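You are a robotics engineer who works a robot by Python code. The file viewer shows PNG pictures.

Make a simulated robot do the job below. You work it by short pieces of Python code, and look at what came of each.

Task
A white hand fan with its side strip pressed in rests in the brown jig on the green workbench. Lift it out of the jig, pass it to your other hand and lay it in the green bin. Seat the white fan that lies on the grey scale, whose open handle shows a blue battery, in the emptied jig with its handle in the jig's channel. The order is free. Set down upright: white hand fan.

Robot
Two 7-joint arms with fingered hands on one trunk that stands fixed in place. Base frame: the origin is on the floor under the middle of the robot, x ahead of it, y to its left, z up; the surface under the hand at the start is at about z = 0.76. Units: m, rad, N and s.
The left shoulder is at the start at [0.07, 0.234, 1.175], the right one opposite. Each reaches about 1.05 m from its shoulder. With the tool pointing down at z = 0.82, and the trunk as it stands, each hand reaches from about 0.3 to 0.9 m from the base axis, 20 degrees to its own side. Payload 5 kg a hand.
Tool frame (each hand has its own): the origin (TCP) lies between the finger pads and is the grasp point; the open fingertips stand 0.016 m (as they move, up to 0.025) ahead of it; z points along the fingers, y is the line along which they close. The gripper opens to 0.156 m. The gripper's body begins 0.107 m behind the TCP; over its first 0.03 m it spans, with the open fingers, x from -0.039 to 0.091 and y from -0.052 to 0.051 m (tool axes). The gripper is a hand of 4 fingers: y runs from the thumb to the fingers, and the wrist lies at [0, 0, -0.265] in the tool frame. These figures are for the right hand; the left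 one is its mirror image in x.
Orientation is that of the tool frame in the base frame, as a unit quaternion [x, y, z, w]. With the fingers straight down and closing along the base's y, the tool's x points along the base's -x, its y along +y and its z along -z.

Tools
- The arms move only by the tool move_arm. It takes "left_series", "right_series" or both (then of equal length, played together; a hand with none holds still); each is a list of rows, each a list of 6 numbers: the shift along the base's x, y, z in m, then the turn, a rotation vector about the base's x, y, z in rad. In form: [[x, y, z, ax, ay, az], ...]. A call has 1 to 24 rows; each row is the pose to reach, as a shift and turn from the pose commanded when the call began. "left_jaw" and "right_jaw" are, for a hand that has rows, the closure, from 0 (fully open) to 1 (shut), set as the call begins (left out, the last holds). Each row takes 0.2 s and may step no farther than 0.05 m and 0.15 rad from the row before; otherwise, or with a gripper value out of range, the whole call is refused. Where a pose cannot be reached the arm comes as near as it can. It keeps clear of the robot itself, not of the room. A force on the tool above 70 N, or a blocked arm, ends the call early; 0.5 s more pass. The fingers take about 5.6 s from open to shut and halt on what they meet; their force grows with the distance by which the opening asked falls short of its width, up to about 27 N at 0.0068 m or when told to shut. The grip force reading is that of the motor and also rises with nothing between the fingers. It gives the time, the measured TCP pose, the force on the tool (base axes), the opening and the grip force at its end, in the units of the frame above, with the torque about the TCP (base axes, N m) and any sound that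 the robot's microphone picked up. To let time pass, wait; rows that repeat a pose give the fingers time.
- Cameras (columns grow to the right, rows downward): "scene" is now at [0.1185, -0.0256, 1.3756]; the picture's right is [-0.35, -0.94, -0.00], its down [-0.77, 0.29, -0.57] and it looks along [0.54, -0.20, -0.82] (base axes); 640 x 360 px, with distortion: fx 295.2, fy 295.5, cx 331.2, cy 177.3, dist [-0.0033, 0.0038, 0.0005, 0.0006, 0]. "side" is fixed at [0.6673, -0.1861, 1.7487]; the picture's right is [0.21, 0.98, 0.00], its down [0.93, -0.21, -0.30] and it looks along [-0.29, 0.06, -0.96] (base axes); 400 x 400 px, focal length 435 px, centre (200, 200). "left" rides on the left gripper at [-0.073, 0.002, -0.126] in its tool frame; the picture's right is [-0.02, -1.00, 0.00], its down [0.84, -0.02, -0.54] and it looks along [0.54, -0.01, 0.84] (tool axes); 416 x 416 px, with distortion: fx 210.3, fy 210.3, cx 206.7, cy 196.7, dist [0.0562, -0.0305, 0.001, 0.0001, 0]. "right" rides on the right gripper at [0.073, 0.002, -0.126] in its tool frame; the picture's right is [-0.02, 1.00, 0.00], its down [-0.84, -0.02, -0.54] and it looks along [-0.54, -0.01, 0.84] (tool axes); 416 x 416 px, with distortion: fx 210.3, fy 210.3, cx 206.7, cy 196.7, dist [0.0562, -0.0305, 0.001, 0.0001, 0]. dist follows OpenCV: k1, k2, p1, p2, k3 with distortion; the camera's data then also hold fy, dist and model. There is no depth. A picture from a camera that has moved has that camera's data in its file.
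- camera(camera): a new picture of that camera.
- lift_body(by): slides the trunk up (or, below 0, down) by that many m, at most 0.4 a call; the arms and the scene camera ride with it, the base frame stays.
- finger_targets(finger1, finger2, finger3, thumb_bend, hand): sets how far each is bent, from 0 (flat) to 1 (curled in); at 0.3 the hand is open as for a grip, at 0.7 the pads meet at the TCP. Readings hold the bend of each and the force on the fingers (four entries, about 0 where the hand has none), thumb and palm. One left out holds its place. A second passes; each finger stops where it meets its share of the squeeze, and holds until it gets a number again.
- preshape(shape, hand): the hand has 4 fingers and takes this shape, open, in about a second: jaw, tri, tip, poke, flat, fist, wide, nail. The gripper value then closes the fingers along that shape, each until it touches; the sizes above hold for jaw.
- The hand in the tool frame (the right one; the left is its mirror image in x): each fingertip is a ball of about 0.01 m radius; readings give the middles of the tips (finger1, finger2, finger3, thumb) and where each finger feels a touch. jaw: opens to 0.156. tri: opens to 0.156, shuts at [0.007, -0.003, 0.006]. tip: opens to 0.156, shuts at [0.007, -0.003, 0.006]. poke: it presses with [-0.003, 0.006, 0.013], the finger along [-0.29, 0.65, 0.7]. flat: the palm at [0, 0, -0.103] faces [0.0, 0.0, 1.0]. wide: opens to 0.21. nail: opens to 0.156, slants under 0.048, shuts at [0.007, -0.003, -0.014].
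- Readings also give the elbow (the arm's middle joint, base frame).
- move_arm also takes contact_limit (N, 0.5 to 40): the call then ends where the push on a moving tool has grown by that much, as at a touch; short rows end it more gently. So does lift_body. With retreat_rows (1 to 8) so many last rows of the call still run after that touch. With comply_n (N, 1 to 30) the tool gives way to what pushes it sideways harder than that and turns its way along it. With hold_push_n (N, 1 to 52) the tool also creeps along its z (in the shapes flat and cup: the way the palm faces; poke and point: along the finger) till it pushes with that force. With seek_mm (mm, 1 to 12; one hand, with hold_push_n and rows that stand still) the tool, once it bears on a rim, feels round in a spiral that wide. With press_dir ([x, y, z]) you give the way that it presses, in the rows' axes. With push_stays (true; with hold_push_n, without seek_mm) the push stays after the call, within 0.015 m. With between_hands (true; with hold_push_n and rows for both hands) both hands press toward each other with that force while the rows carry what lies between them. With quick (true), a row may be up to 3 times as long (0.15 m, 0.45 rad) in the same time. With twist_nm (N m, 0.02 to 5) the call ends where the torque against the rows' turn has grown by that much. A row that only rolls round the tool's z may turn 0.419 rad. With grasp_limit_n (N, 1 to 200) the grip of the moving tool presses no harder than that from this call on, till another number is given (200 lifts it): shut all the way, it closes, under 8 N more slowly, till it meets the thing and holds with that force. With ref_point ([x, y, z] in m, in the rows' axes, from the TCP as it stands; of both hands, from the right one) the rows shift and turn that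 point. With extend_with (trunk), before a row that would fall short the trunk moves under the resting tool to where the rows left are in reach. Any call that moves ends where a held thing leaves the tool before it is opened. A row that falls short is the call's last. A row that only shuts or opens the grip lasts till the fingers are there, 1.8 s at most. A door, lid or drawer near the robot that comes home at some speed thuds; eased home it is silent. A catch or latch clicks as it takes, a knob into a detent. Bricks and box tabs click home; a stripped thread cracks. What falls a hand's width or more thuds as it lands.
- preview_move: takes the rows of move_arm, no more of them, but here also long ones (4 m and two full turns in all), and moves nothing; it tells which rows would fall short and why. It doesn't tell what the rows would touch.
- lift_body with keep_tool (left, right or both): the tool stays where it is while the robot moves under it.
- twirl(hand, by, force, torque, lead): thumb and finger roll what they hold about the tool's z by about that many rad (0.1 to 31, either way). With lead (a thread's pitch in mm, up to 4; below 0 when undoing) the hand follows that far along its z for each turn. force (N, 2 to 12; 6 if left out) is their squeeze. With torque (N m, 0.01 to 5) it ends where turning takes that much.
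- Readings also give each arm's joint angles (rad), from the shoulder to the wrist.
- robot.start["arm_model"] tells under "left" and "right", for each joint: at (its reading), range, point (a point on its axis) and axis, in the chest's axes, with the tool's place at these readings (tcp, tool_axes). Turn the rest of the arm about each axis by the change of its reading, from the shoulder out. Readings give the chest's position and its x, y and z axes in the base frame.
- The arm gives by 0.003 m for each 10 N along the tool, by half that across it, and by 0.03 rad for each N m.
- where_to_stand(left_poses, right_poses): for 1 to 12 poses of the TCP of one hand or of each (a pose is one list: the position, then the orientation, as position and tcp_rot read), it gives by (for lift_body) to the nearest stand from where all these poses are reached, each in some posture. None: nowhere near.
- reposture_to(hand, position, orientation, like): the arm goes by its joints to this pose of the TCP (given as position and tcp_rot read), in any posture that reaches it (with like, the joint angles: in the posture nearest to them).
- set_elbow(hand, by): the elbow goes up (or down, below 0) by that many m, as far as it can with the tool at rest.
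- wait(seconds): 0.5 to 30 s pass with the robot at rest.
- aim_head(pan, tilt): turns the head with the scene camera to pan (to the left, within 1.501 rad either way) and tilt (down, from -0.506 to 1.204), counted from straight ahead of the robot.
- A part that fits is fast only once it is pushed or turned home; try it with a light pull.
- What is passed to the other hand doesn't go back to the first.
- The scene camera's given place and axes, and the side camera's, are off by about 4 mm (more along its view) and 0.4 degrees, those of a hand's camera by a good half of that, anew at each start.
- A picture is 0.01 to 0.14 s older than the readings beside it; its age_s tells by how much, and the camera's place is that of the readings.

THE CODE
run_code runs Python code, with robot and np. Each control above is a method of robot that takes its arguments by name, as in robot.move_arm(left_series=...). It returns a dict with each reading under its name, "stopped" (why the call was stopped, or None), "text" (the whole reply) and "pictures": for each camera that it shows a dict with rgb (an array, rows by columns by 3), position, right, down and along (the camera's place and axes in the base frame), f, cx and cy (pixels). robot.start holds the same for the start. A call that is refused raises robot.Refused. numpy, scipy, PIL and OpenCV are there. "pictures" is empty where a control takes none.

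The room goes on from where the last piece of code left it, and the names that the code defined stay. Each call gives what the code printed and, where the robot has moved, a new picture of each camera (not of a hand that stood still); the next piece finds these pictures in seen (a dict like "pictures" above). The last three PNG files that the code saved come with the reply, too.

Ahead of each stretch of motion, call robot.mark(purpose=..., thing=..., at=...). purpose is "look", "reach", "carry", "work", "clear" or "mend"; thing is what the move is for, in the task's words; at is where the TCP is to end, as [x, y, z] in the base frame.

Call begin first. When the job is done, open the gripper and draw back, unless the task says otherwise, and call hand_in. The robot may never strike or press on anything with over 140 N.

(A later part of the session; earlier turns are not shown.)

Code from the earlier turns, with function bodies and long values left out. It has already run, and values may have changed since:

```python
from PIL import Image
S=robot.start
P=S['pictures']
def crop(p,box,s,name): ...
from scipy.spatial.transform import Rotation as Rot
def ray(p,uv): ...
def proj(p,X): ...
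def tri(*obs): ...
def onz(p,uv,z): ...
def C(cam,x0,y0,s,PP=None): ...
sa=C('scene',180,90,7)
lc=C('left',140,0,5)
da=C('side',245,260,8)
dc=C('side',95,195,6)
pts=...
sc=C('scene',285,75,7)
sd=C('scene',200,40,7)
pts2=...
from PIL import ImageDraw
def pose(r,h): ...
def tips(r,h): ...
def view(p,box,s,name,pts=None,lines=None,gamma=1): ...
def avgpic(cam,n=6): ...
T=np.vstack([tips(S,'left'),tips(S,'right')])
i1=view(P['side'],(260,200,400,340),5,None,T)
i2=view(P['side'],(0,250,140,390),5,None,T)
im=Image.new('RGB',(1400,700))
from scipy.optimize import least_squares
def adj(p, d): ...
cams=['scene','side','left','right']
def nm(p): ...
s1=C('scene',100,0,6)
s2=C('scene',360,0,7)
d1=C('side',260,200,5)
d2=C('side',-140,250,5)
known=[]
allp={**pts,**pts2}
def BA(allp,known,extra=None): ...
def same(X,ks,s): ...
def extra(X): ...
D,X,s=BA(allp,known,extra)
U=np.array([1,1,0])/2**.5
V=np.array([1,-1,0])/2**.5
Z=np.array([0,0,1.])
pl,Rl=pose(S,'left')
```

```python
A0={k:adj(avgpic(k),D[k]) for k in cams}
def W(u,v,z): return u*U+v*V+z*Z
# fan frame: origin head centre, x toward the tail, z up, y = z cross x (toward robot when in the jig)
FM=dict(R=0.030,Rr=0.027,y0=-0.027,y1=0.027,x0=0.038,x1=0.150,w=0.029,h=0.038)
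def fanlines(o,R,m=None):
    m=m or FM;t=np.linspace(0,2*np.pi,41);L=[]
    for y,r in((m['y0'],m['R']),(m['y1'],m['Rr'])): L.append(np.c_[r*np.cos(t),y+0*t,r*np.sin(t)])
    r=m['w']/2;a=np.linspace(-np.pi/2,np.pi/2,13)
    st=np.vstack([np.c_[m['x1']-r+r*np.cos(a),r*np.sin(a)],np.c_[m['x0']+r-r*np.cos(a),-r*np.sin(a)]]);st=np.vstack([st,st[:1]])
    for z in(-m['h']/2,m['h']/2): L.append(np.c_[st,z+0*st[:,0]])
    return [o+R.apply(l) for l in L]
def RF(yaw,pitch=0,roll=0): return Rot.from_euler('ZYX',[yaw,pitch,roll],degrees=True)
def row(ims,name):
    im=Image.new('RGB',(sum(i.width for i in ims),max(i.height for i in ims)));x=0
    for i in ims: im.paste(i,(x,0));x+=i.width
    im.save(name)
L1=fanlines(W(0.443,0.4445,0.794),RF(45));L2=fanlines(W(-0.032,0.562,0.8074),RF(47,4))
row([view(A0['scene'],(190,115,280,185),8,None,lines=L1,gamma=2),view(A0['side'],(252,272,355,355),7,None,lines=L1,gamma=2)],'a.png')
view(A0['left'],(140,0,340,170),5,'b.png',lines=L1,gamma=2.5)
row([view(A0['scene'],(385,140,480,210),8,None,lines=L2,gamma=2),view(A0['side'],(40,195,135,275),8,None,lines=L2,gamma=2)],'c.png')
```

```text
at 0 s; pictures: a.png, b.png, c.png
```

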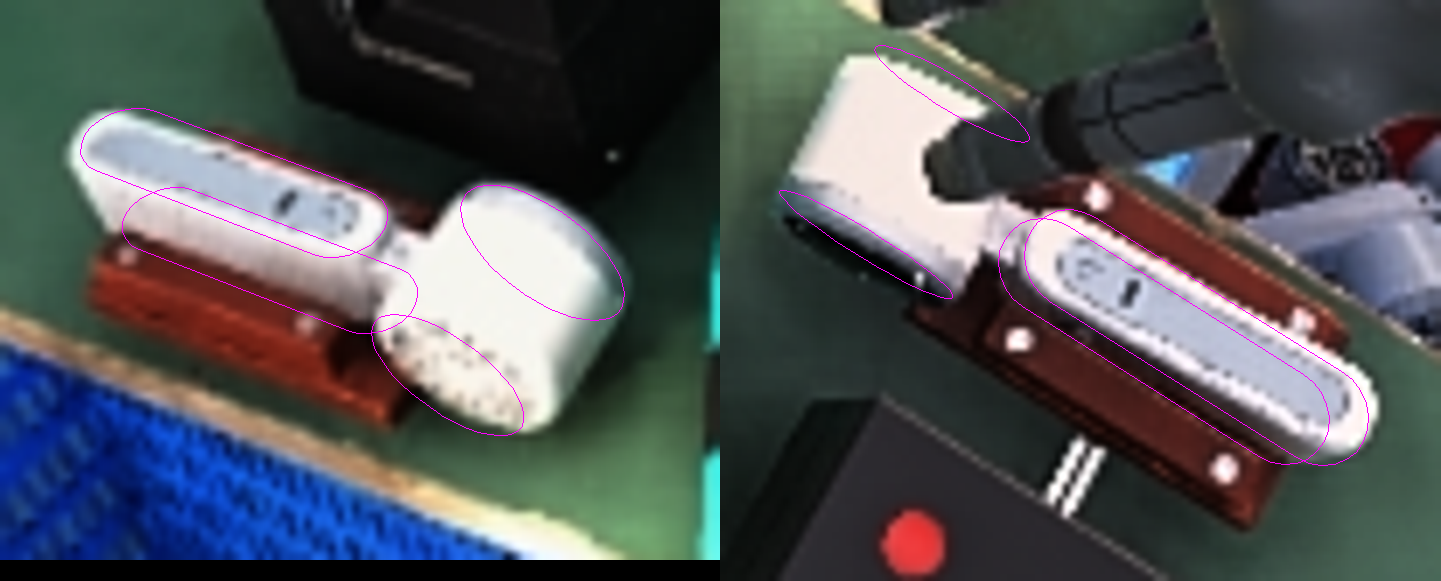

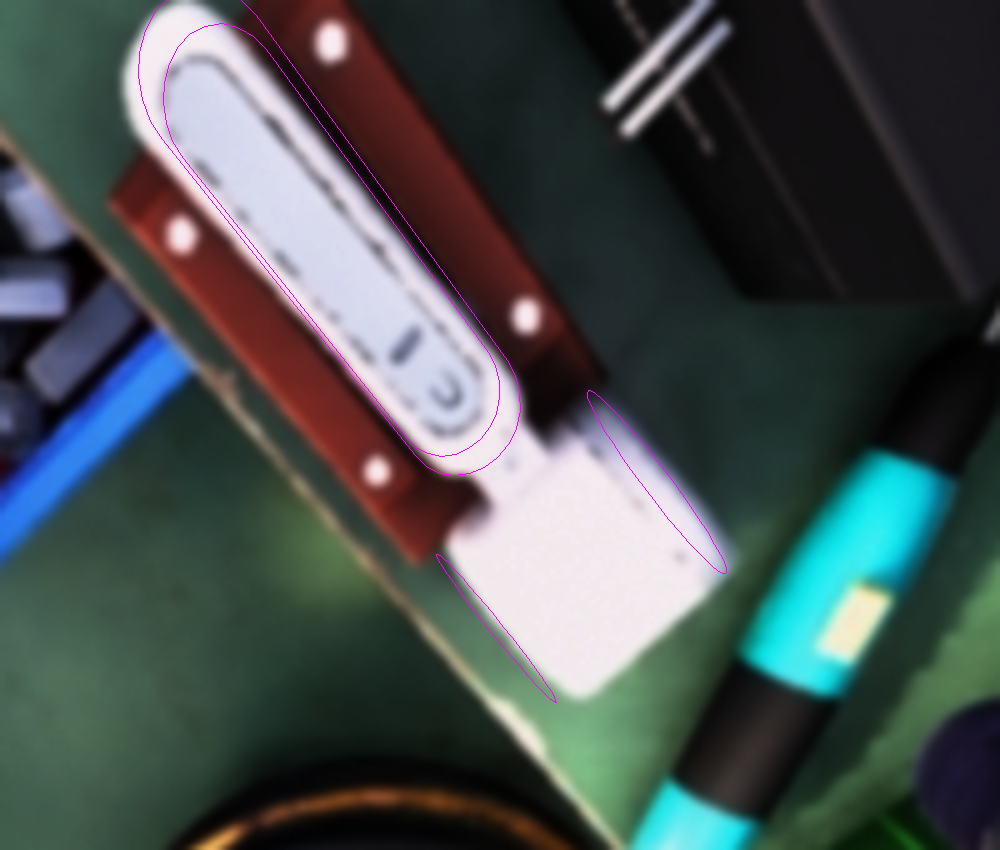

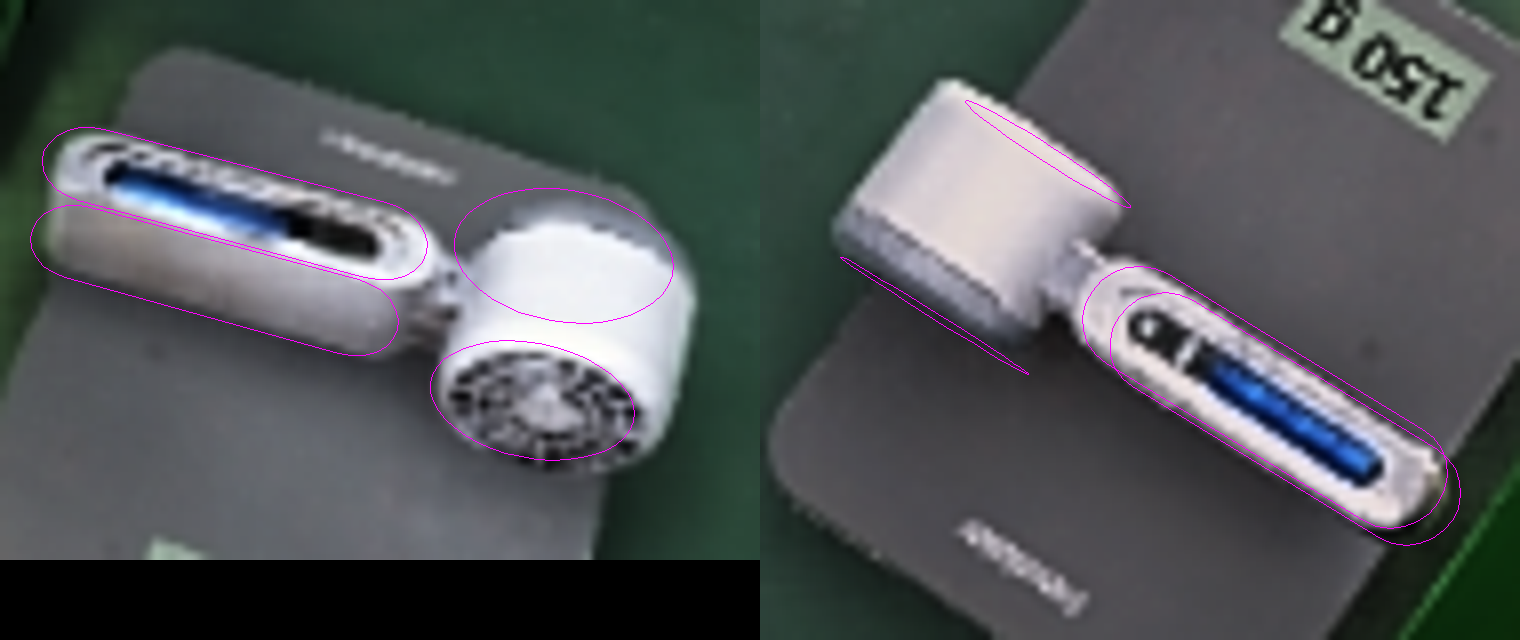

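```python
from scipy.spatial.transform import Slerp
from scipy.interpolate import PchipInterpolator
R0=Rot.from_quat([0,1,0,0])
def RT(yaw,tilt=0,roll=0): return RF(yaw,tilt,roll)*R0
last=S
CMD={h:pose(S,h) for h in('left','right')}
def rows(h,wps,n,ease=True):
    p0,Q0=CMD[h]
    Y=np.array([np.zeros(6)]+[np.r_[np.array(p)-p0,(Q*Q0.inv()).as_rotvec()] for p,Q in wps])
    d=np.diff(Y,axis=0);L=np.r_[0,np.cumsum(np.maximum(np.maximum(np.linalg.norm(d[:,:3],axis=1)/.05,np.linalg.norm(d[:,3:],axis=1)/.15),1e-6))]
    t=np.arange(1,n+1)/n
    if ease: t=0.4*t+0.6*(3*t*t-2*t**3)
    return PchipInterpolator(L/L[-1],Y)(t).tolist()
def rep(r,hs=('left','right')):
    print('t',r['t'],'stopped',r['stopped'],[l for l in r['text'].split('\n') if 'sound' in l.lower() or 'short' in l.lower()])
    for h in hs:
        p,Q=pose(r,h)
        print(h,p,'uv %.4f %.4f'%(p@U,p@V),'ypr',(Q*R0.inv()).as_euler('ZYX',degrees=True).round(2),'F',r[h+'_wrist_force'],'T',r[h+'_ft_torque'],'w',r[h+'_width'],'g',r[h+'_grasp_force'],r[h+'_finger forces'])
        print('   tips',r[h+'_fingertips'],'q',r[h+'_joint angles'],'elbow',r[h+'_elbow'])
def go(n,left=None,right=None,preview=False,ease=True,**kw):
    global last
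    a={}
    for h,w in(('left',left),('right',right)):
        if w: a[h+'_series']=rows(h,w,n,ease)
    if preview: print(robot.preview_move(**a)['text']);return
    r=robot.move_arm(**a,**kw);last=r
    for h,w in(('left',left),('right',right)):
        if w: CMD[h]=pose(r,h) if r['stopped'] else (np.array(w[-1][0],float),w[-1][1])
    rep(r);return r
H1=W(0.442,0.448,0.795);Q1=RT(47.5,-20)
pre1=H1-Q1.apply([0,0,0.125])
Lwait=(np.array([0.57,0.19,1.04]),RT(90))
print(pre1)
go(18,left=[Lwait],right=[(np.array([0.59,-0.22,0.965]),RT(25,-10)),(pre1,Q1)],preview=True)
pl_=lambda p,Q:list(map(float,np.r_[p,Q.as_quat()]))
print(robot.where_to_stand(left_poses=[pl_(W(0.22,0.51,0.79),RT(135)),pl_([0.57,0.0,0.97],RT(90))],right_poses=[pl_(H1,Q1),pl_(W(-0.037,0.56,0.807),RT(46,-16)),pl_([0.57,-0.1,0.97],RT(90,-20))])['text'])
```

```text
[ 0.6004 -0.0358  0.9125]
every row is in reach
left fingertips at the last pose, as now bent (base frame): [[0.481, 0.211, 1.033], [0.481, 0.167, 1.033], [0.657, 0.167, 1.033], [0.657, 0.211, 1.033]]
right fingertips at the last pose, as now bent (base frame): [[0.523, 0.009, 0.899], [0.551, 0.04, 0.914], [0.68, -0.078, 0.915], [0.652, -0.108, 0.899]]
by: -0.1
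at 0 s; pictures: scene, side
```

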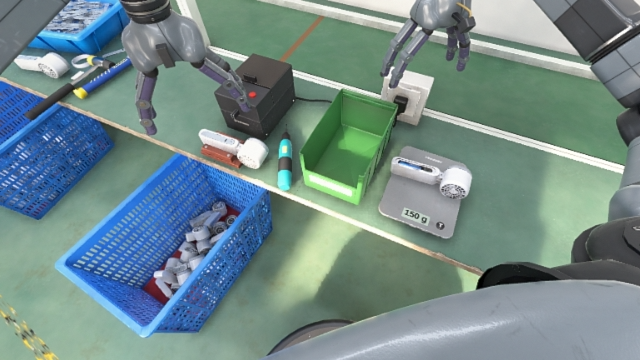

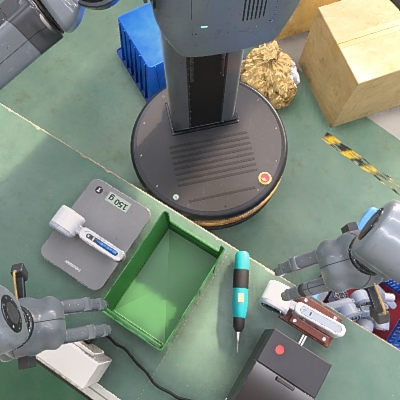

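```python
for h,p,Q in [('left',W(0.22,0.51,0.79),RT(135)),('left',W(0.22,0.58,0.79),RT(-45)),('left',[0.57,0,0.97],RT(90)),('right',H1,Q1),('right',W(-0.037,0.56,0.807),RT(46,-16)),('right',[0.57,-0.1,0.97],RT(90,-20))]:
    print(h,p,robot.where_to_stand(**{h+'_poses':[pl_(p,Q)]})['text'])
go(20,left=[Lwait,([0.57,0,0.97],RT(90)),(W(0.22,0.51,0.95),RT(135)),(W(0.22,0.51,0.785),RT(135))],right=[([0.5,-0.5,0.98],RT(45,-20))],preview=True)
go(20,left=[Lwait],right=[(pre1,Q1),(H1,Q1)],preview=True)
```

```text
left [ 0.5162 -0.2051  0.79  ] by: -0.1
left [ 0.5657 -0.2546  0.79  ] by: -0.1
left [0.57, 0, 0.97] by: 0.0
right [ 0.6293 -0.0042  0.795 ] by: -0.1
right [ 0.3698 -0.4221  0.807 ] by: 0.0
right [0.57, -0.1, 0.97] by: 0.0
every row is in reach
left fingertips at the last pose, as now bent (base frame): [[0.437, -0.253, 0.778], [0.469, -0.284, 0.778], [0.593, -0.159, 0.778], [0.562, -0.128, 0.778]]
right fingertips at the last pose, as now bent (base frame): [[0.425, -0.451, 0.967], [0.454, -0.422, 0.982], [0.577, -0.545, 0.982], [0.548, -0.574, 0.967]]
every row is in reach
left fingertips at the last pose, as now bent (base frame): [[0.481, 0.211, 1.033], [0.481, 0.167, 1.033], [0.657, 0.167, 1.033], [0.657, 0.211, 1.033]]
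right fingertips at the last pose, as now bent (base frame): [[0.552, 0.041, 0.782], [0.58, 0.072, 0.797], [0.709, -0.046, 0.797], [0.681, -0.076, 0.782]]
at 0 s; pictures: scene, side
```

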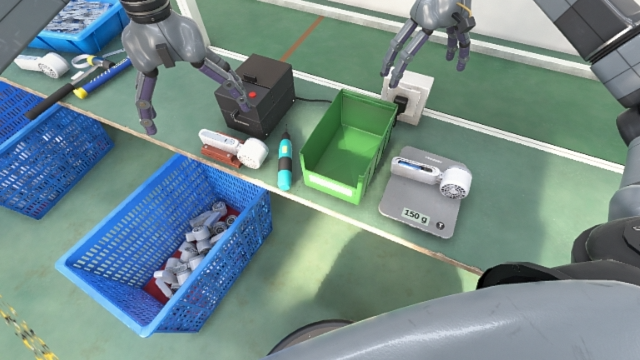

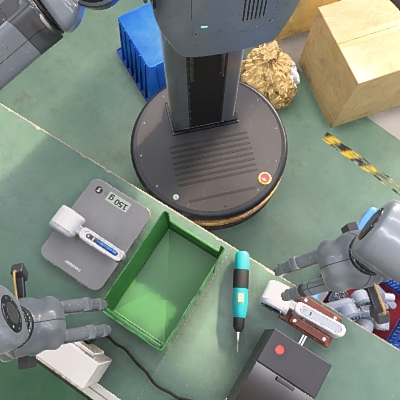

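```python
pre1=H1-Q1.apply([0,0,0.135])
robot.mark(purpose='reach',thing='white hand fan in the brown jig',at=H1.tolist())
r=go(18,left=[Lwait],right=[(np.array([0.59,-0.22,0.965]),RT(25,-10)),(pre1,Q1)],left_jaw=0.6,right_jaw=0.54)
r1=r
```

```text
t 4.1 stopped None []
left [0.57   0.1886 1.0394] uv 0.5364 0.2697 ypr [89.92  0.16 -0.  ] F [0.1, -0.3, 0.0] T [0.03, 0.0, 0.02] w 0.0617 g 0.0 [0.1, 0.0, 0.0, 0.0, 0.1, 0.0]
   tips [[-0.0218, 0.0401, 0.0076], [0.0223, 0.0399, 0.0073], [0.0219, -0.0397, 0.0074], [-0.0223, -0.0409, 0.0063]] q [1.522, 0.927, -1.223, 1.705, -1.557, 1.878, 0.773] elbow [0.3047, 0.4923, 1.1754]
right [ 0.5973 -0.0387  0.9218] uv 0.3950 0.4497 ypr [ 47.53 -19.96   0.15] F [0.0, -0.2, 0.2] T [-0.02, -0.02, -0.02] w 0.0712 g 0.0 [0.0, 0.1, 0.0, 0.0, 0.0, 0.0]
   tips [[0.0212, 0.0446, 0.0069], [-0.0223, 0.0453, 0.007], [-0.0218, -0.0446, 0.0071], [0.0228, -0.0462, 0.0055]] q [0.93, 0.675, -0.819, 1.834, -2.011, 1.618, 1.621] elbow [0.3163, -0.4355, 1.0183]
at 4 s; pictures: scene, right, left, side
```

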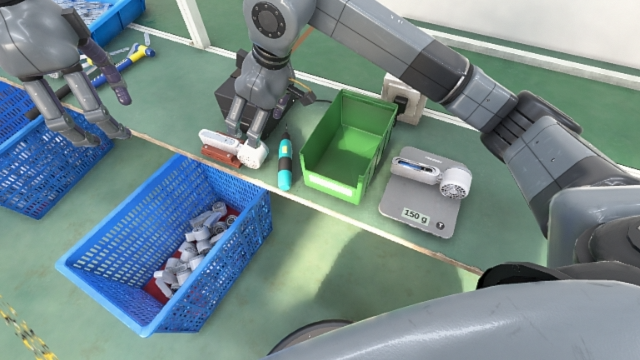

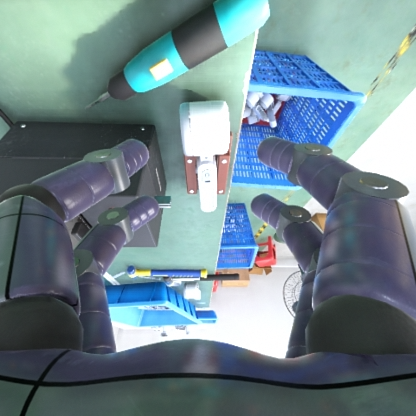

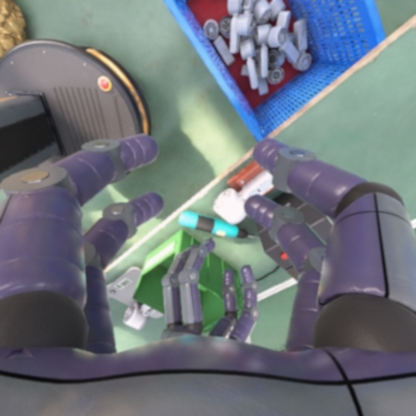

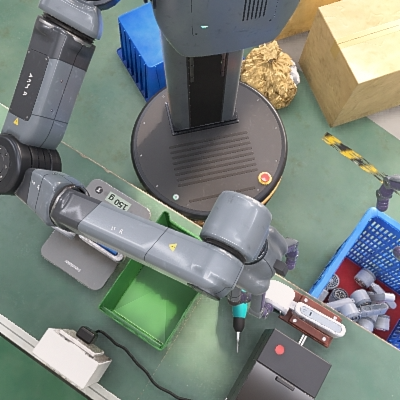

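```python
def snap(n=4,cs=cams):
    o={}
    for k in cs: o[k]=avgpic(k,n);o[k]['name']=k
    return o
P1=snap();A1={k:adj(P1[k],D[k]) for k in cams}
def toolpt(p,uv,r,h,xx):
    pp,Q=pose(r,h);o,v=ray(p,uv);o=Q.inv().apply(o-pp);v=Q.inv().apply(v);return o+v*(xx-o[0])/v[0]
for uv in[(392,187),(365,150),(42,156)]: print('open',toolpt(P['right'],uv,S,'right',0.034))
for uv in[(380,185),(312,148),(103,154)]: print('0.071',toolpt(P1['right'],uv,r1,'right',0.034))
for uv in[(36,177),(105,145),(297,154)]: print('0.062',toolpt(P1['left'],uv,r1,'left',-0.034))
L1=fanlines(H1,RF(47.5))
view(A1['right'],(120,70,290,230),6,'a.png',lines=L1,gamma=2)
view(A1['right'],(0,0,416,416),2.5,'b.png',tips(r1,'right'))
view(A1['left'],(130,140,310,350),5,'c.png',tips(r1,'right'),lines=L1)
```

```text
open [ 0.034   0.0644 -0.0614]
open [ 0.034   0.0764 -0.0271]
open [ 0.034  -0.0805 -0.0247]
0.071 [ 0.034   0.0614 -0.0599]
0.071 [ 0.034   0.0536 -0.0227]
0.071 [ 0.034  -0.0504 -0.0243]
0.062 [-0.034   0.0638 -0.0574]
0.062 [-0.034   0.0532 -0.0229]
0.062 [-0.034  -0.0408 -0.0293]
at 4 s; pictures: a.png, b.png, c.png
```

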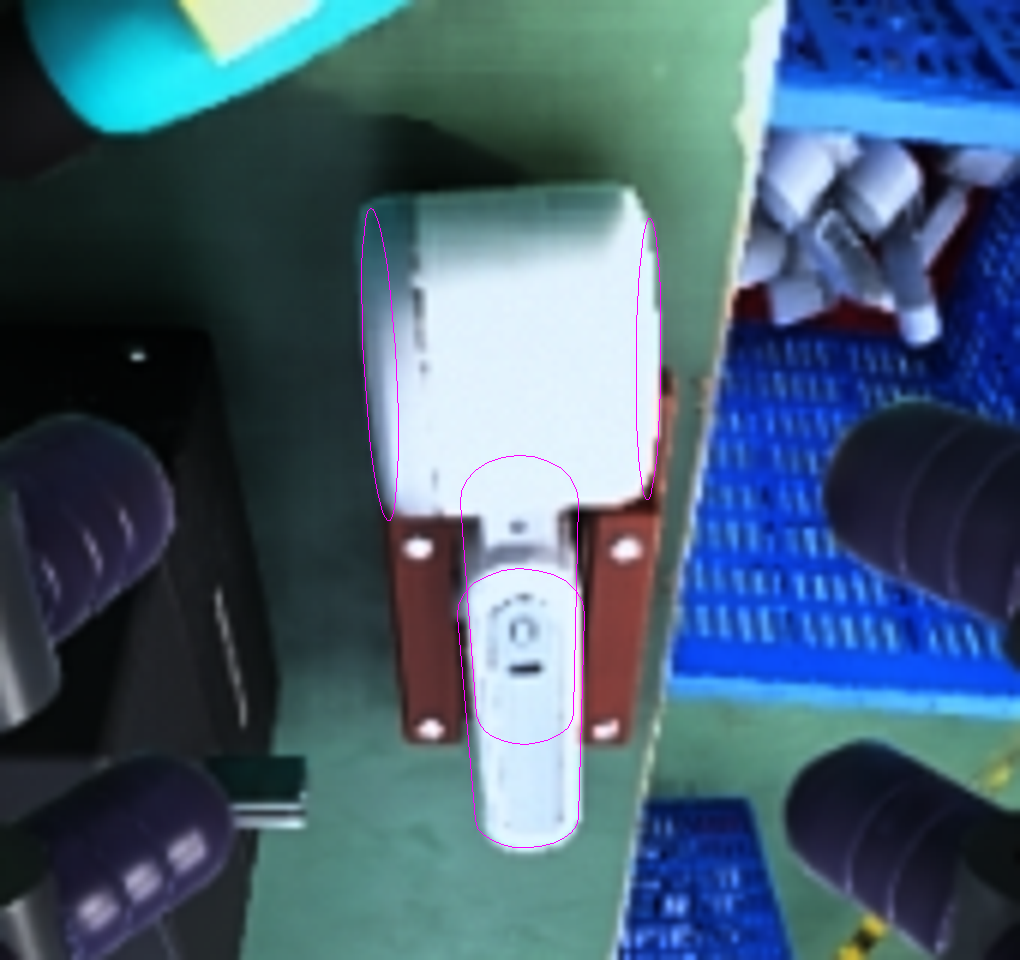

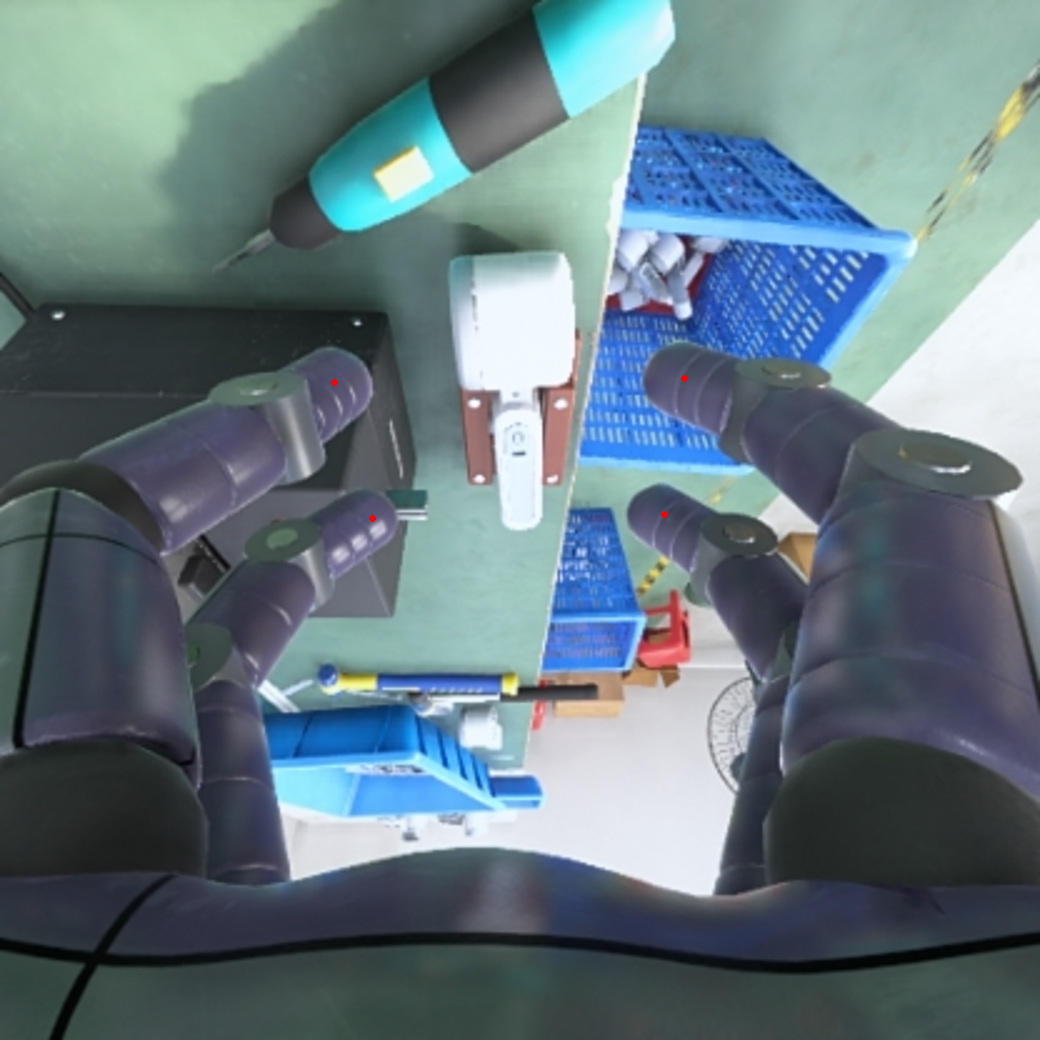

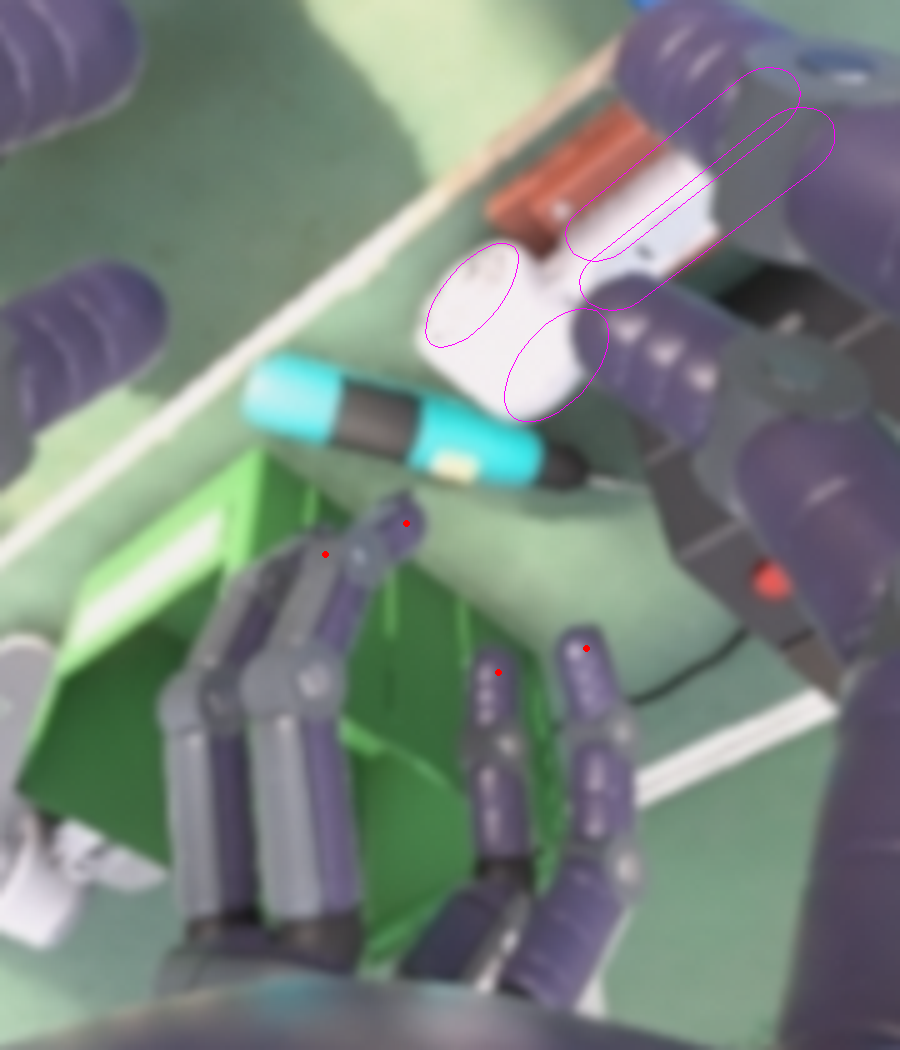

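```python
view(A1['scene'],(0,0,170,160),6,'a.png',tips(r1,'left'))
view(A1['scene'],(205,40,335,180),7,'b.png',tips(r1,'right'),gamma=0.8)
view(A0['right'],(200,0,416,216),5,'c.png')
```

```text
at 4 s; pictures: a.png, b.png, c.png
```

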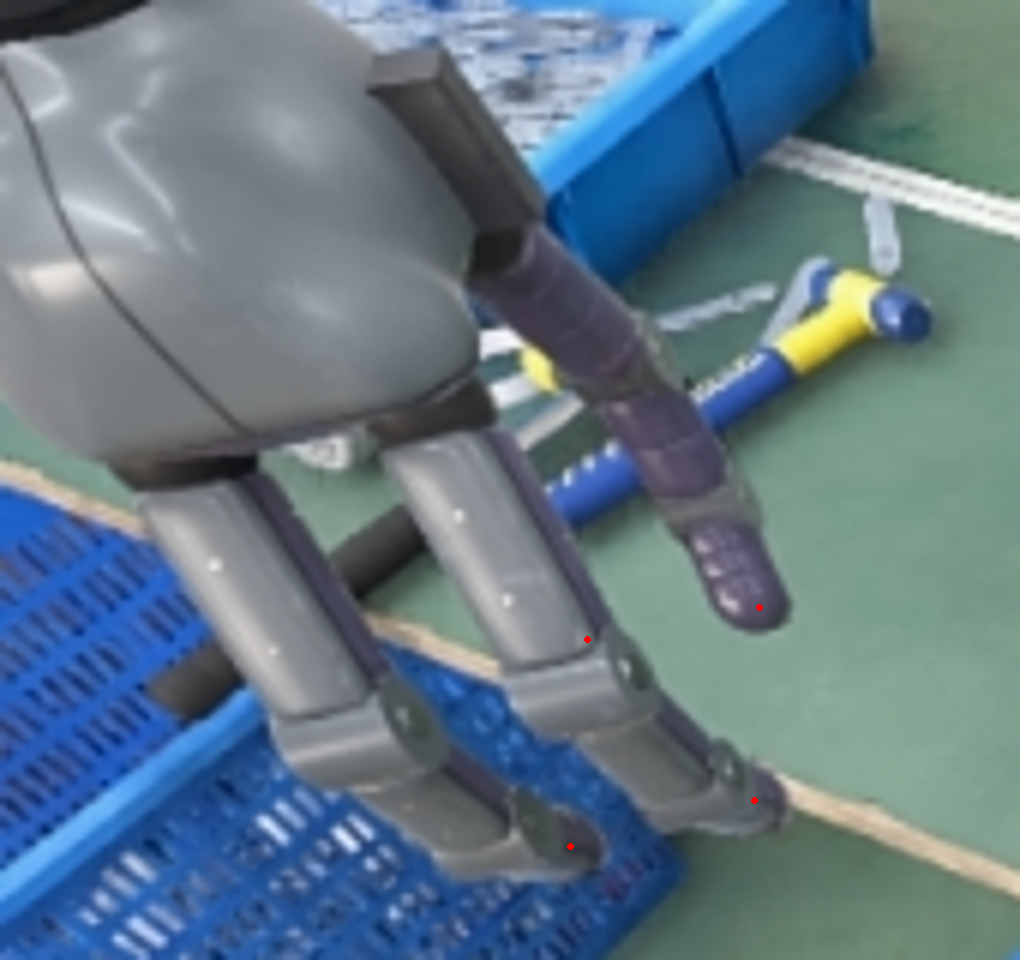

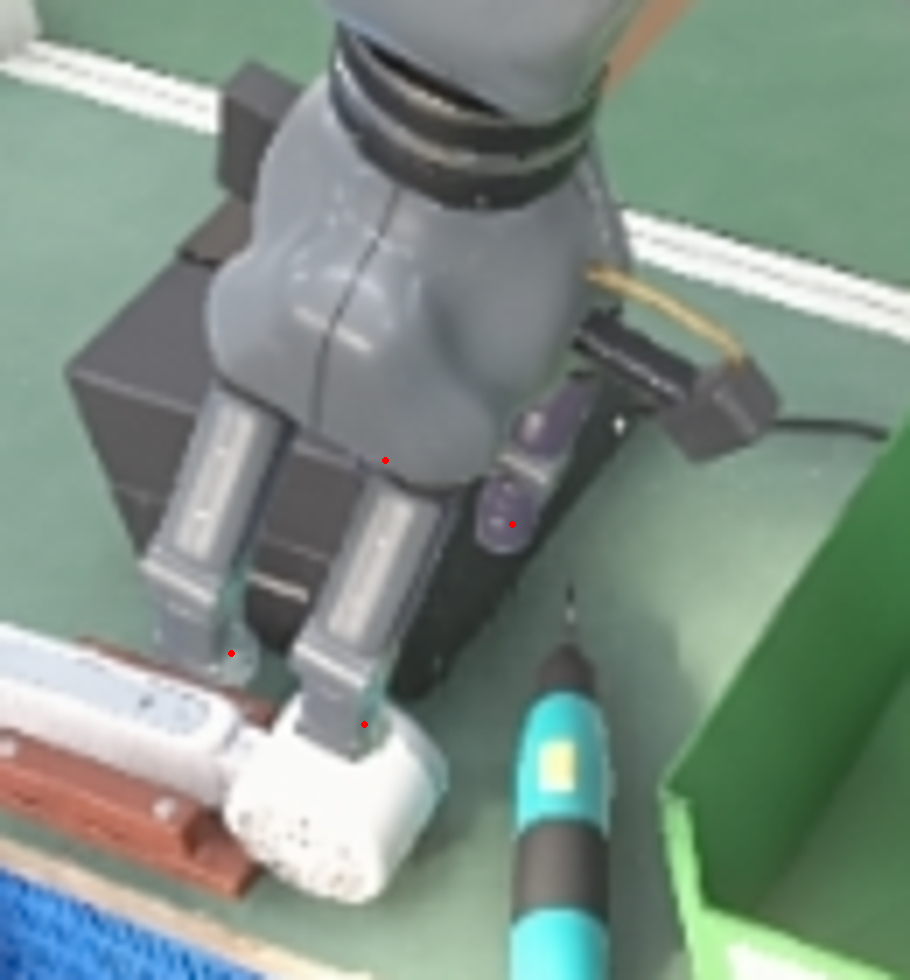

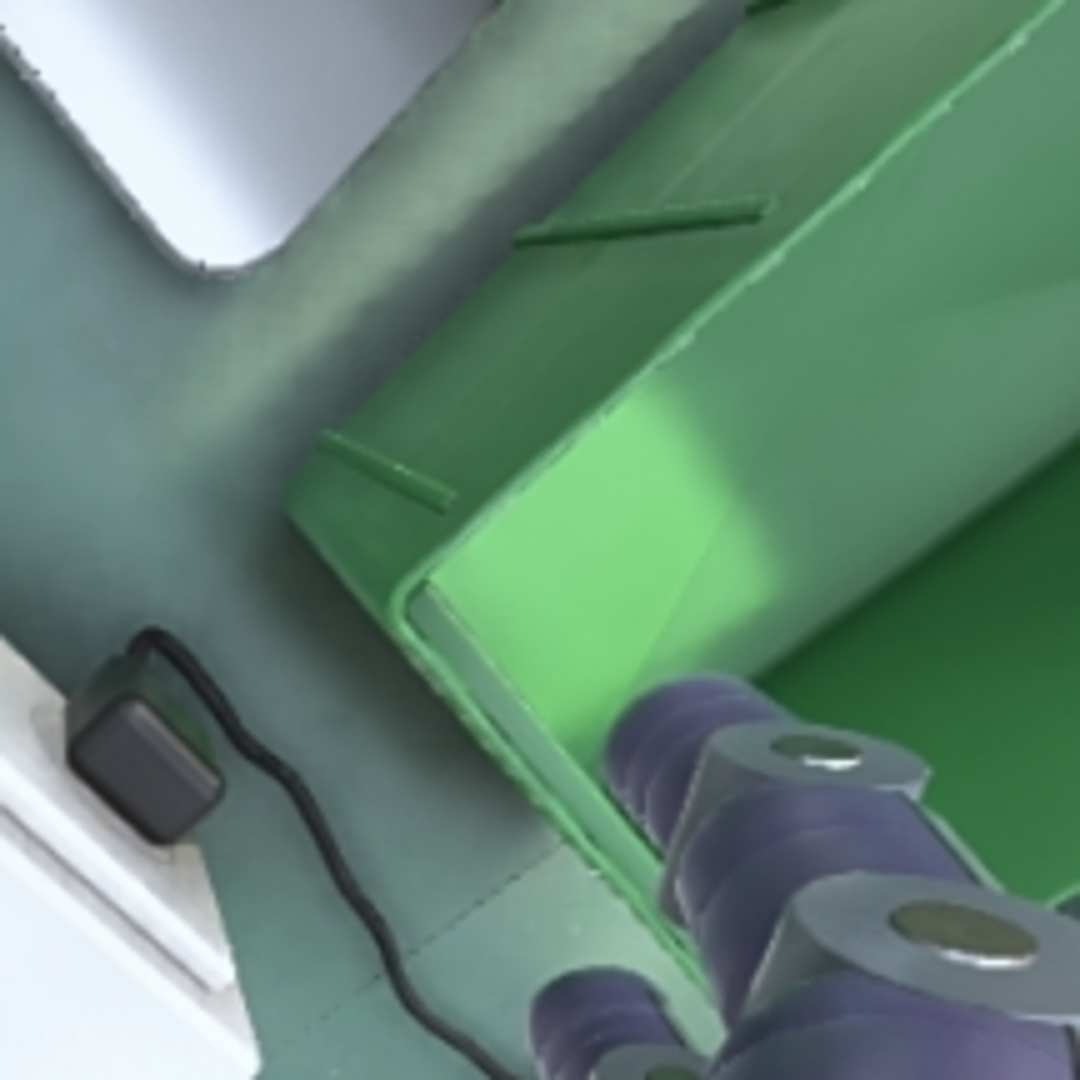

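```python
ra=C('right',120,70,6,P1);rb=C('right',0,0,2.5,P1);l1=C('left',130,140,5,P1);s3=C('scene',0,0,6,P1);s4=C('scene',205,40,7,P1);r0c=C('right',200,0,5)
def add(k,*o): allp[k]=tuple(allp.get(k,()))+o
add('screw far head',ra(417,547));add('screw near head',ra(625,549),l1(560,210));add('screw far tail',ra(430,728));add('screw near tail',ra(605,730))
add('mark',ra(525,669),l1(645,251));add('btn',ra(523,630));add('rail tip',ra(305,816));add('red',l1(772,580));add('driver tip',rb(213,271))
add('box top near right',l1(676,555));add('box top near left',rb(394,616))
add('box screw1',ra(137,355),sd(467,661));add('box screw2',rb(58,315),sd(654,423))
add('bin far right top',sc(792,207),r0c(385,605))
add('bin near left bottom',sc(145,772),l1(262,452))
add('driver label',rb(402,173),sa(731,415),lc(856,622),dc(875,615))
Tr=tips(r1,'right');Tl=tips(r1,'left')
for TT,os in((Tr,[rb(334,384),rb(370,518),rb(683,378),rb(659,513),l1(400,522),l1(580,648),l1(494,670),s4(505,525)]),(Tl,[s3(752,597)])):
    for o in os:
        i=np.argmin(np.linalg.norm(proj(o[0],TT)-o[1],axis=1));known.append((TT[i],o))
def extra(X):
    return np.concatenate([same(X,[k for k in X if k.startswith('screw')],.0003),same(X,['T','lcd1','lcd2','lcd3','text'],.0005),same(X,['bin far left top','bin near left top','bin near right top','bin far right top'],.001),same(X,['box top near right','box top near left'],.001)])
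D,X,s=BA(allp,known,extra)
print(s.cost,D)
for k in X: print(k,X[k],'uv %.4f %.4f'%(X[k]@U,X[k]@V))
def atri(*obs): return tri(*[(adj(p,D[nm(p)]),uv) for p,uv in obs])
def intool(r,h,x): 
    p,Q=pose(r,h);return Q.inv().apply(x-p)
for n,o in dict(k1=(s3(405,718),(P1['left'],(36,177))),k2=(s3(532,822),(P1['left'],(105,145)))).items():
    x,e=atri(*o);print(n,intool(r1,'left',x),e)
A1={k:adj(P1[k],D[k]) for k in cams}
for k in cams: A0[k]={**adj(P[k],D[k]),'rgb':A0[k]['rgb']}
for o in[l1(313,683),l1(364,553),l1(625,868),l1(622,735)]: print(toolpt(A1['left'],o[1],r1,'right',-0.033))
for o in[s3(627,668),s3(730,772)]: print(toolpt(A1['scene'],o[1],r1,'left',0.033))
for o in[rb(937,462),rb(1022,480),rb(857,447)]: print(toolpt(A1['right'],o[1],r1,'right',0.033))
for o in[s4(780,405),s4(750,355),s4(700,462),s4(250,62),s4(220,175)]:
    oo,v=ray(A1['scene'],o[1]);p,Q=pose(r1,'right');oo=Q.inv().apply(oo-p);v=Q.inv().apply(v);print('y0',oo-v*oo[1]/v[1])
```

```text
31.999863151970196 {'scene': array([-0.0004,  0.0011,  0.0034, -0.0082,  0.0004,  0.0001]), 'side': array([ 0.0001,  0.0006, -0.002 ,  0.0016,  0.0005, -0.    ]), 'left': array([ 0.0009,  0.0003, -0.0011,  0.0006,  0.0023, -0.0014]), 'right': array([ 0.0005,  0.0002, -0.0007, -0.0002,  0.0001,  0.    ])}
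screw near tail [0.6957 0.1026 0.7919] uv 0.5644 0.4194
screw near head [0.6466 0.053  0.7918] uv 0.4947 0.4198
screw far tail [0.7311 0.0673 0.7918] uv 0.5646 0.4694
screw far head [0.6821 0.0176 0.7918] uv 0.4947 0.4699
mark [0.6758 0.0485 0.8153] uv 0.5122 0.4436
btn [0.6665 0.0379 0.8158] uv 0.4981 0.4445
strip tail [0.7225 0.0993 0.8172] uv 0.5811 0.4406
red [ 0.7236 -0.0465  0.894 ] uv 0.4788 0.5446
T [ 0.2977 -0.3477  0.7785] uv -0.0353 0.4564
lcd1 [ 0.3659 -0.2952  0.7785] uv 0.0500 0.4674
lcd2 [ 0.3238 -0.3373  0.7785] uv -0.0096 0.4675
lcd3 [ 0.307  -0.3221  0.7785] uv -0.0107 0.4449
bat tail [ 0.4642 -0.3261  0.8118] uv 0.0976 0.5588
bat head [ 0.429  -0.3651  0.8151] uv 0.0452 0.5616
text [ 0.4625 -0.4316  0.7786] uv 0.0219 0.6322
bin far left top [ 0.6784 -0.2632  0.8841] uv 0.2936 0.6658
bin near left top [ 0.5157 -0.102   0.8843] uv 0.2925 0.4368
bin near right top [ 0.4123 -0.2046  0.8836] uv 0.1468 0.4362
bin floor far left [ 0.668  -0.264   0.7684] uv 0.2857 0.6591
bin lip left [ 0.509  -0.1086  0.8313] uv 0.2832 0.4367
bin lip right [ 0.4209 -0.1975  0.8323] uv 0.1580 0.4373
box top near right [ 0.6873 -0.0447  0.8853] uv 0.4544 0.5176
box top near left [0.7729 0.042  0.8856] uv 0.5762 0.5168
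rail tip [0.7125 0.0154 0.8563] uv 0.5147 0.4929
driver tip [ 0.7195 -0.1158  0.776 ] uv 0.4269 0.5907
box screw1 [ 0.6937 -0.054   0.7789] uv 0.4523 0.5287
box screw2 [ 0.8072 -0.1607  0.7704] uv 0.4571 0.6844
bin far right top [ 0.5758 -0.3687  0.8842] uv 0.1465 0.6679
bin near left bottom [ 0.5146 -0.1064  0.762 ] uv 0.2887 0.4391
driver label [ 0.6115 -0.0836  0.7967] uv 0.3733 0.4915
k1 [-0.0232  0.0636 -0.0523] [0.0089 0.0089]
k2 [-0.0228  0.055  -0.0101] [0.0075 0.0075]
[-0.033   0.0679 -0.0575]
[-0.033   0.063  -0.0161]
[-0.033  -0.0629 -0.0577]
[-0.033  -0.0568 -0.0193]
[ 0.033   0.0657 -0.0572]
[ 0.033   0.0598 -0.0183]
[ 0.033   0.0621 -0.0584]
[ 0.033   0.0699 -0.0636]
[ 0.033   0.0535 -0.0534]
y0 [ 0.0936  0.     -0.1505]
y0 [ 0.0822  0.     -0.1602]
y0 [ 0.0802  0.     -0.1178]
y0 [-0.0528  0.     -0.1612]
y0 [-0.0587  0.     -0.1217]
at 4 s; pictures: none, as the robot has not moved
```

```python
FM.update(R=0.0305,Rr=0.027,y0=-0.027,y1=0.027,x0=0.0385,x1=0.154,w=0.028,h=0.038)
H1=W(0.439,0.4475,0.796)
L1=fanlines(H1,RF(47.5))
row([view(A0['scene'],(190,115,280,185),8,None,lines=L1,gamma=2),view(A1['side'],(252,272,355,355),7,None,lines=L1,gamma=2)],'a.png')
row([view(A0['left'],(150,0,300,150),5,None,lines=L1,gamma=2.5),view(A1['right'],(160,90,250,220),6,None,lines=L1,gamma=2)],'b.png')
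def segs(w):
    t=w/2+0.01;k1=0.064+(t-0.045)*0.33;k2=0.058+(t-0.045)*0.8;out=[]
    for sx in(-1,1):
        for sy in(-1,1):
            J=np.array([[.022*sx,.034*sy,-.11],[.022*sx,k1*sy,-.058],[.022*sx,k2*sy,-.02],[.022*sx,t*sy,.007]])
            for a,b in zip(J,J[1:]): out+=list(np.linspace(a,b,12))
    return np.array(out)
def uvz(x): return np.c_[x@U,x@V,x[:,2]]
def dbox(q,lo,hi): return np.linalg.norm(np.maximum(0,np.maximum(np.array(lo)-q,q-np.array(hi))),axis=1).min()
def clear(p,Q,w):
    q=uvz(p+Q.apply(segs(w)));c=uvz(p+Q.apply([[.091,y,z] for y in(-.015,.015) for z in(-.122,-.137)]+[[.095,.0,-.148]]))
    drv=np.linspace([.345,.43,.778],[.395,.53,.778],30)
    return dict(box=dbox(q,[.453,.517,.76],[.577,.7,.886])-.011,rail=dbox(q,[.509,.492,.84],[.52,.52,.858])-.011,drv=np.linalg.norm(q[:,None]-drv,axis=2).min()-.011-.018,cam=dbox(c,[.146,.435,.76],[.294,.668,.884]),jig=dbox(q,[.466,.411,.76],[.575,.478,.777])-.01)
for t in(18,20,22,24,26):
    Q=RT(47.5,-t);print(t,{k:round(v,4) for k,v in clear(H1-Q.apply([0,0,.007]),Q,0.068).items()})
```

```text
18 {'box': np.float64(-0.0005), 'rail': np.float64(0.0449), 'drv': np.float64(0.011), 'cam': np.float64(0.0192), 'jig': np.float64(0.0183)}
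20 {'box': np.float64(0.0003), 'rail': np.float64(0.0457), 'drv': np.float64(0.0106), 'cam': np.float64(0.015), 'jig': np.float64(0.019)}
22 {'box': np.float64(0.001), 'rail': np.float64(0.0463), 'drv': np.float64(0.0102), 'cam': np.float64(0.0118), 'jig': np.float64(0.0197)}
24 {'box': np.float64(0.0016), 'rail': np.float64(0.0469), 'drv': np.float64(0.0097), 'cam': np.float64(0.0071), 'jig': np.float64(0.0205)}
26 {'box': np.float64(0.0021), 'rail': np.float64(0.0473), 'drv': np.float64(0.0091), 'cam': np.float64(0.0015), 'jig': np.float64(0.0212)}
at 4 s; pictures: a.png, b.png
```

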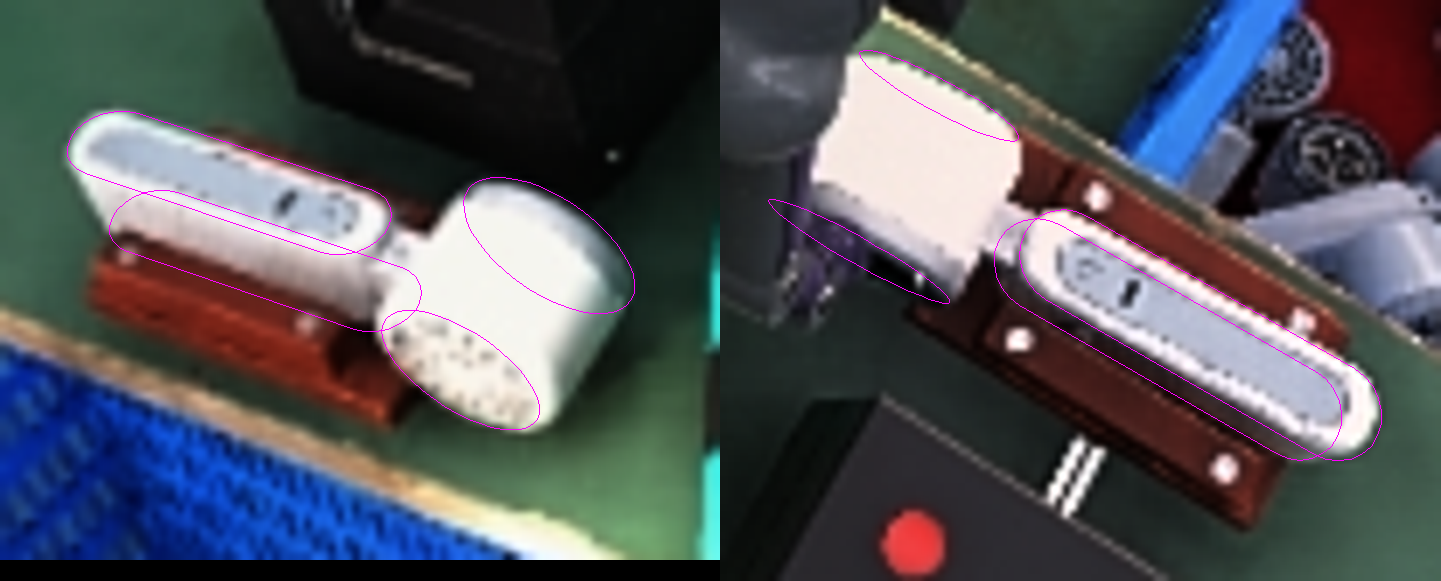

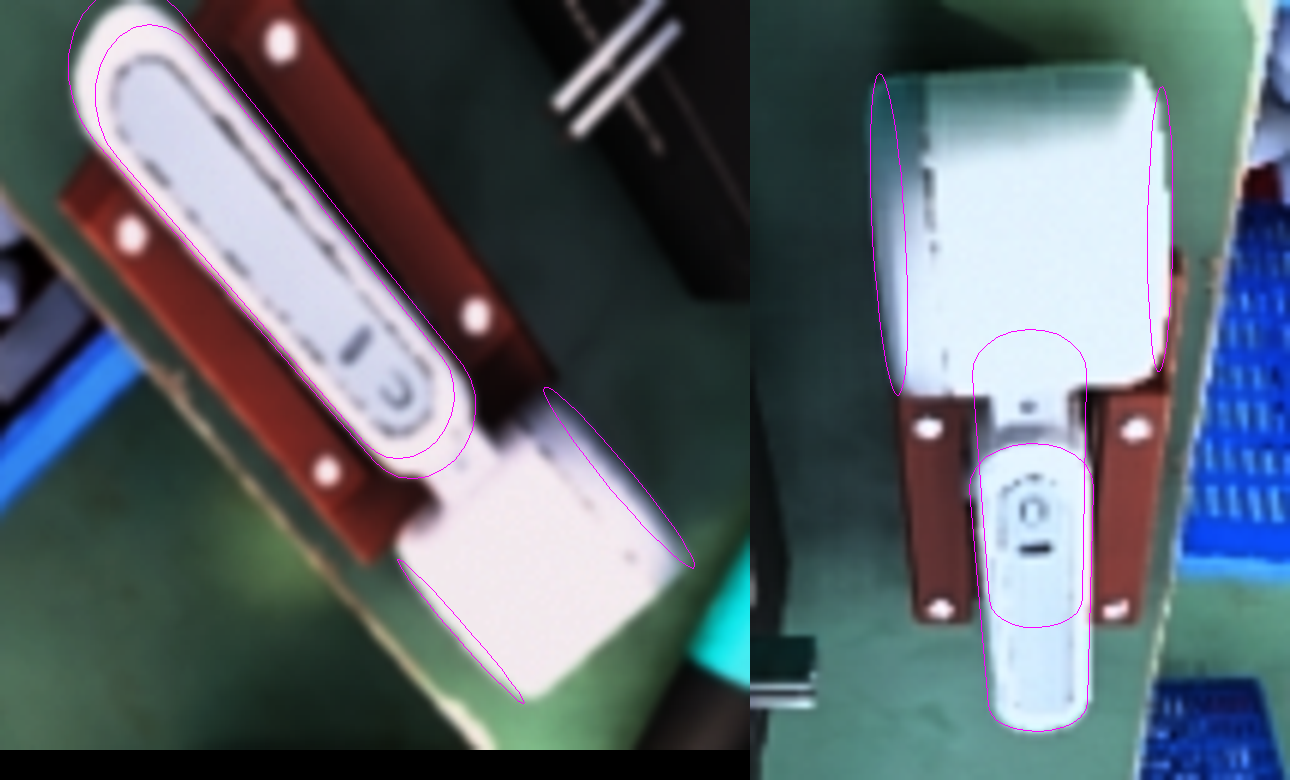

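```python
Q1=RT(45.5,-22);G1=W(0.4395,0.4458,0.796)-Q1.apply([0,0,.007])
print(clear(G1,Q1,0.065))
robot.mark(purpose='reach',thing='white hand fan in the brown jig',at=G1.tolist())
r=go(6,right=[(G1-Q1.apply([0,0,.04]),Q1)],right_jaw=0.578)
P2=snap();A2={k:adj(P2[k],D[k]) for k in cams};r2=r
view(A2['right'],(40,40,360,300),3,'a.png',tips(r,'right'),lines=L1,gamma=1.3)
```

```text
{'box': np.float64(0.003845613802266737), 'rail': np.float64(0.047519371309407574), 'drv': np.float64(0.010726697958739748), 'cam': np.float64(0.012937969448764464), 'jig': np.float64(0.019086697279955697)}
t 5.7 stopped None []
left [0.5702 0.1886 1.0392] uv 0.5366 0.2698 ypr [89.84  0.08 -0.08] F [-0.8, 0.5, -0.2] T [-0.01, -0.01, 0.03] w 0.0617 g 0.0 [0.1, 0.1, 0.0, 0.0, 0.1, 0.0]
   tips [[-0.0218, 0.0401, 0.0076], [0.0223, 0.0399, 0.0073], [0.0219, -0.0397, 0.0074], [-0.0223, -0.0409, 0.0063]] q [1.522, 0.925, -1.223, 1.705, -1.557, 1.878, 0.773] elbow [0.3047, 0.4923, 1.1754]
right [ 0.6132 -0.0163  0.8379] uv 0.4221 0.4451 ypr [ 45.38 -21.9    0.09] F [-0.4, 0.6, -0.2] T [-0.01, -0.01, 0.01] w 0.0652 g 0.0 [0.0, 0.1, 0.0, 0.0, 0.0, 0.0]
   tips [[0.0213, 0.0422, 0.006], [-0.0217, 0.0421, 0.006], [-0.022, -0.0422, 0.006], [0.0227, -0.0431, 0.0062]] q [0.834, 0.644, -0.887, 1.773, -2.129, 1.452, 1.63] elbow [0.3031, -0.4254, 0.9891]
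at 6 s; pictures: scene, right, side, a.png
```

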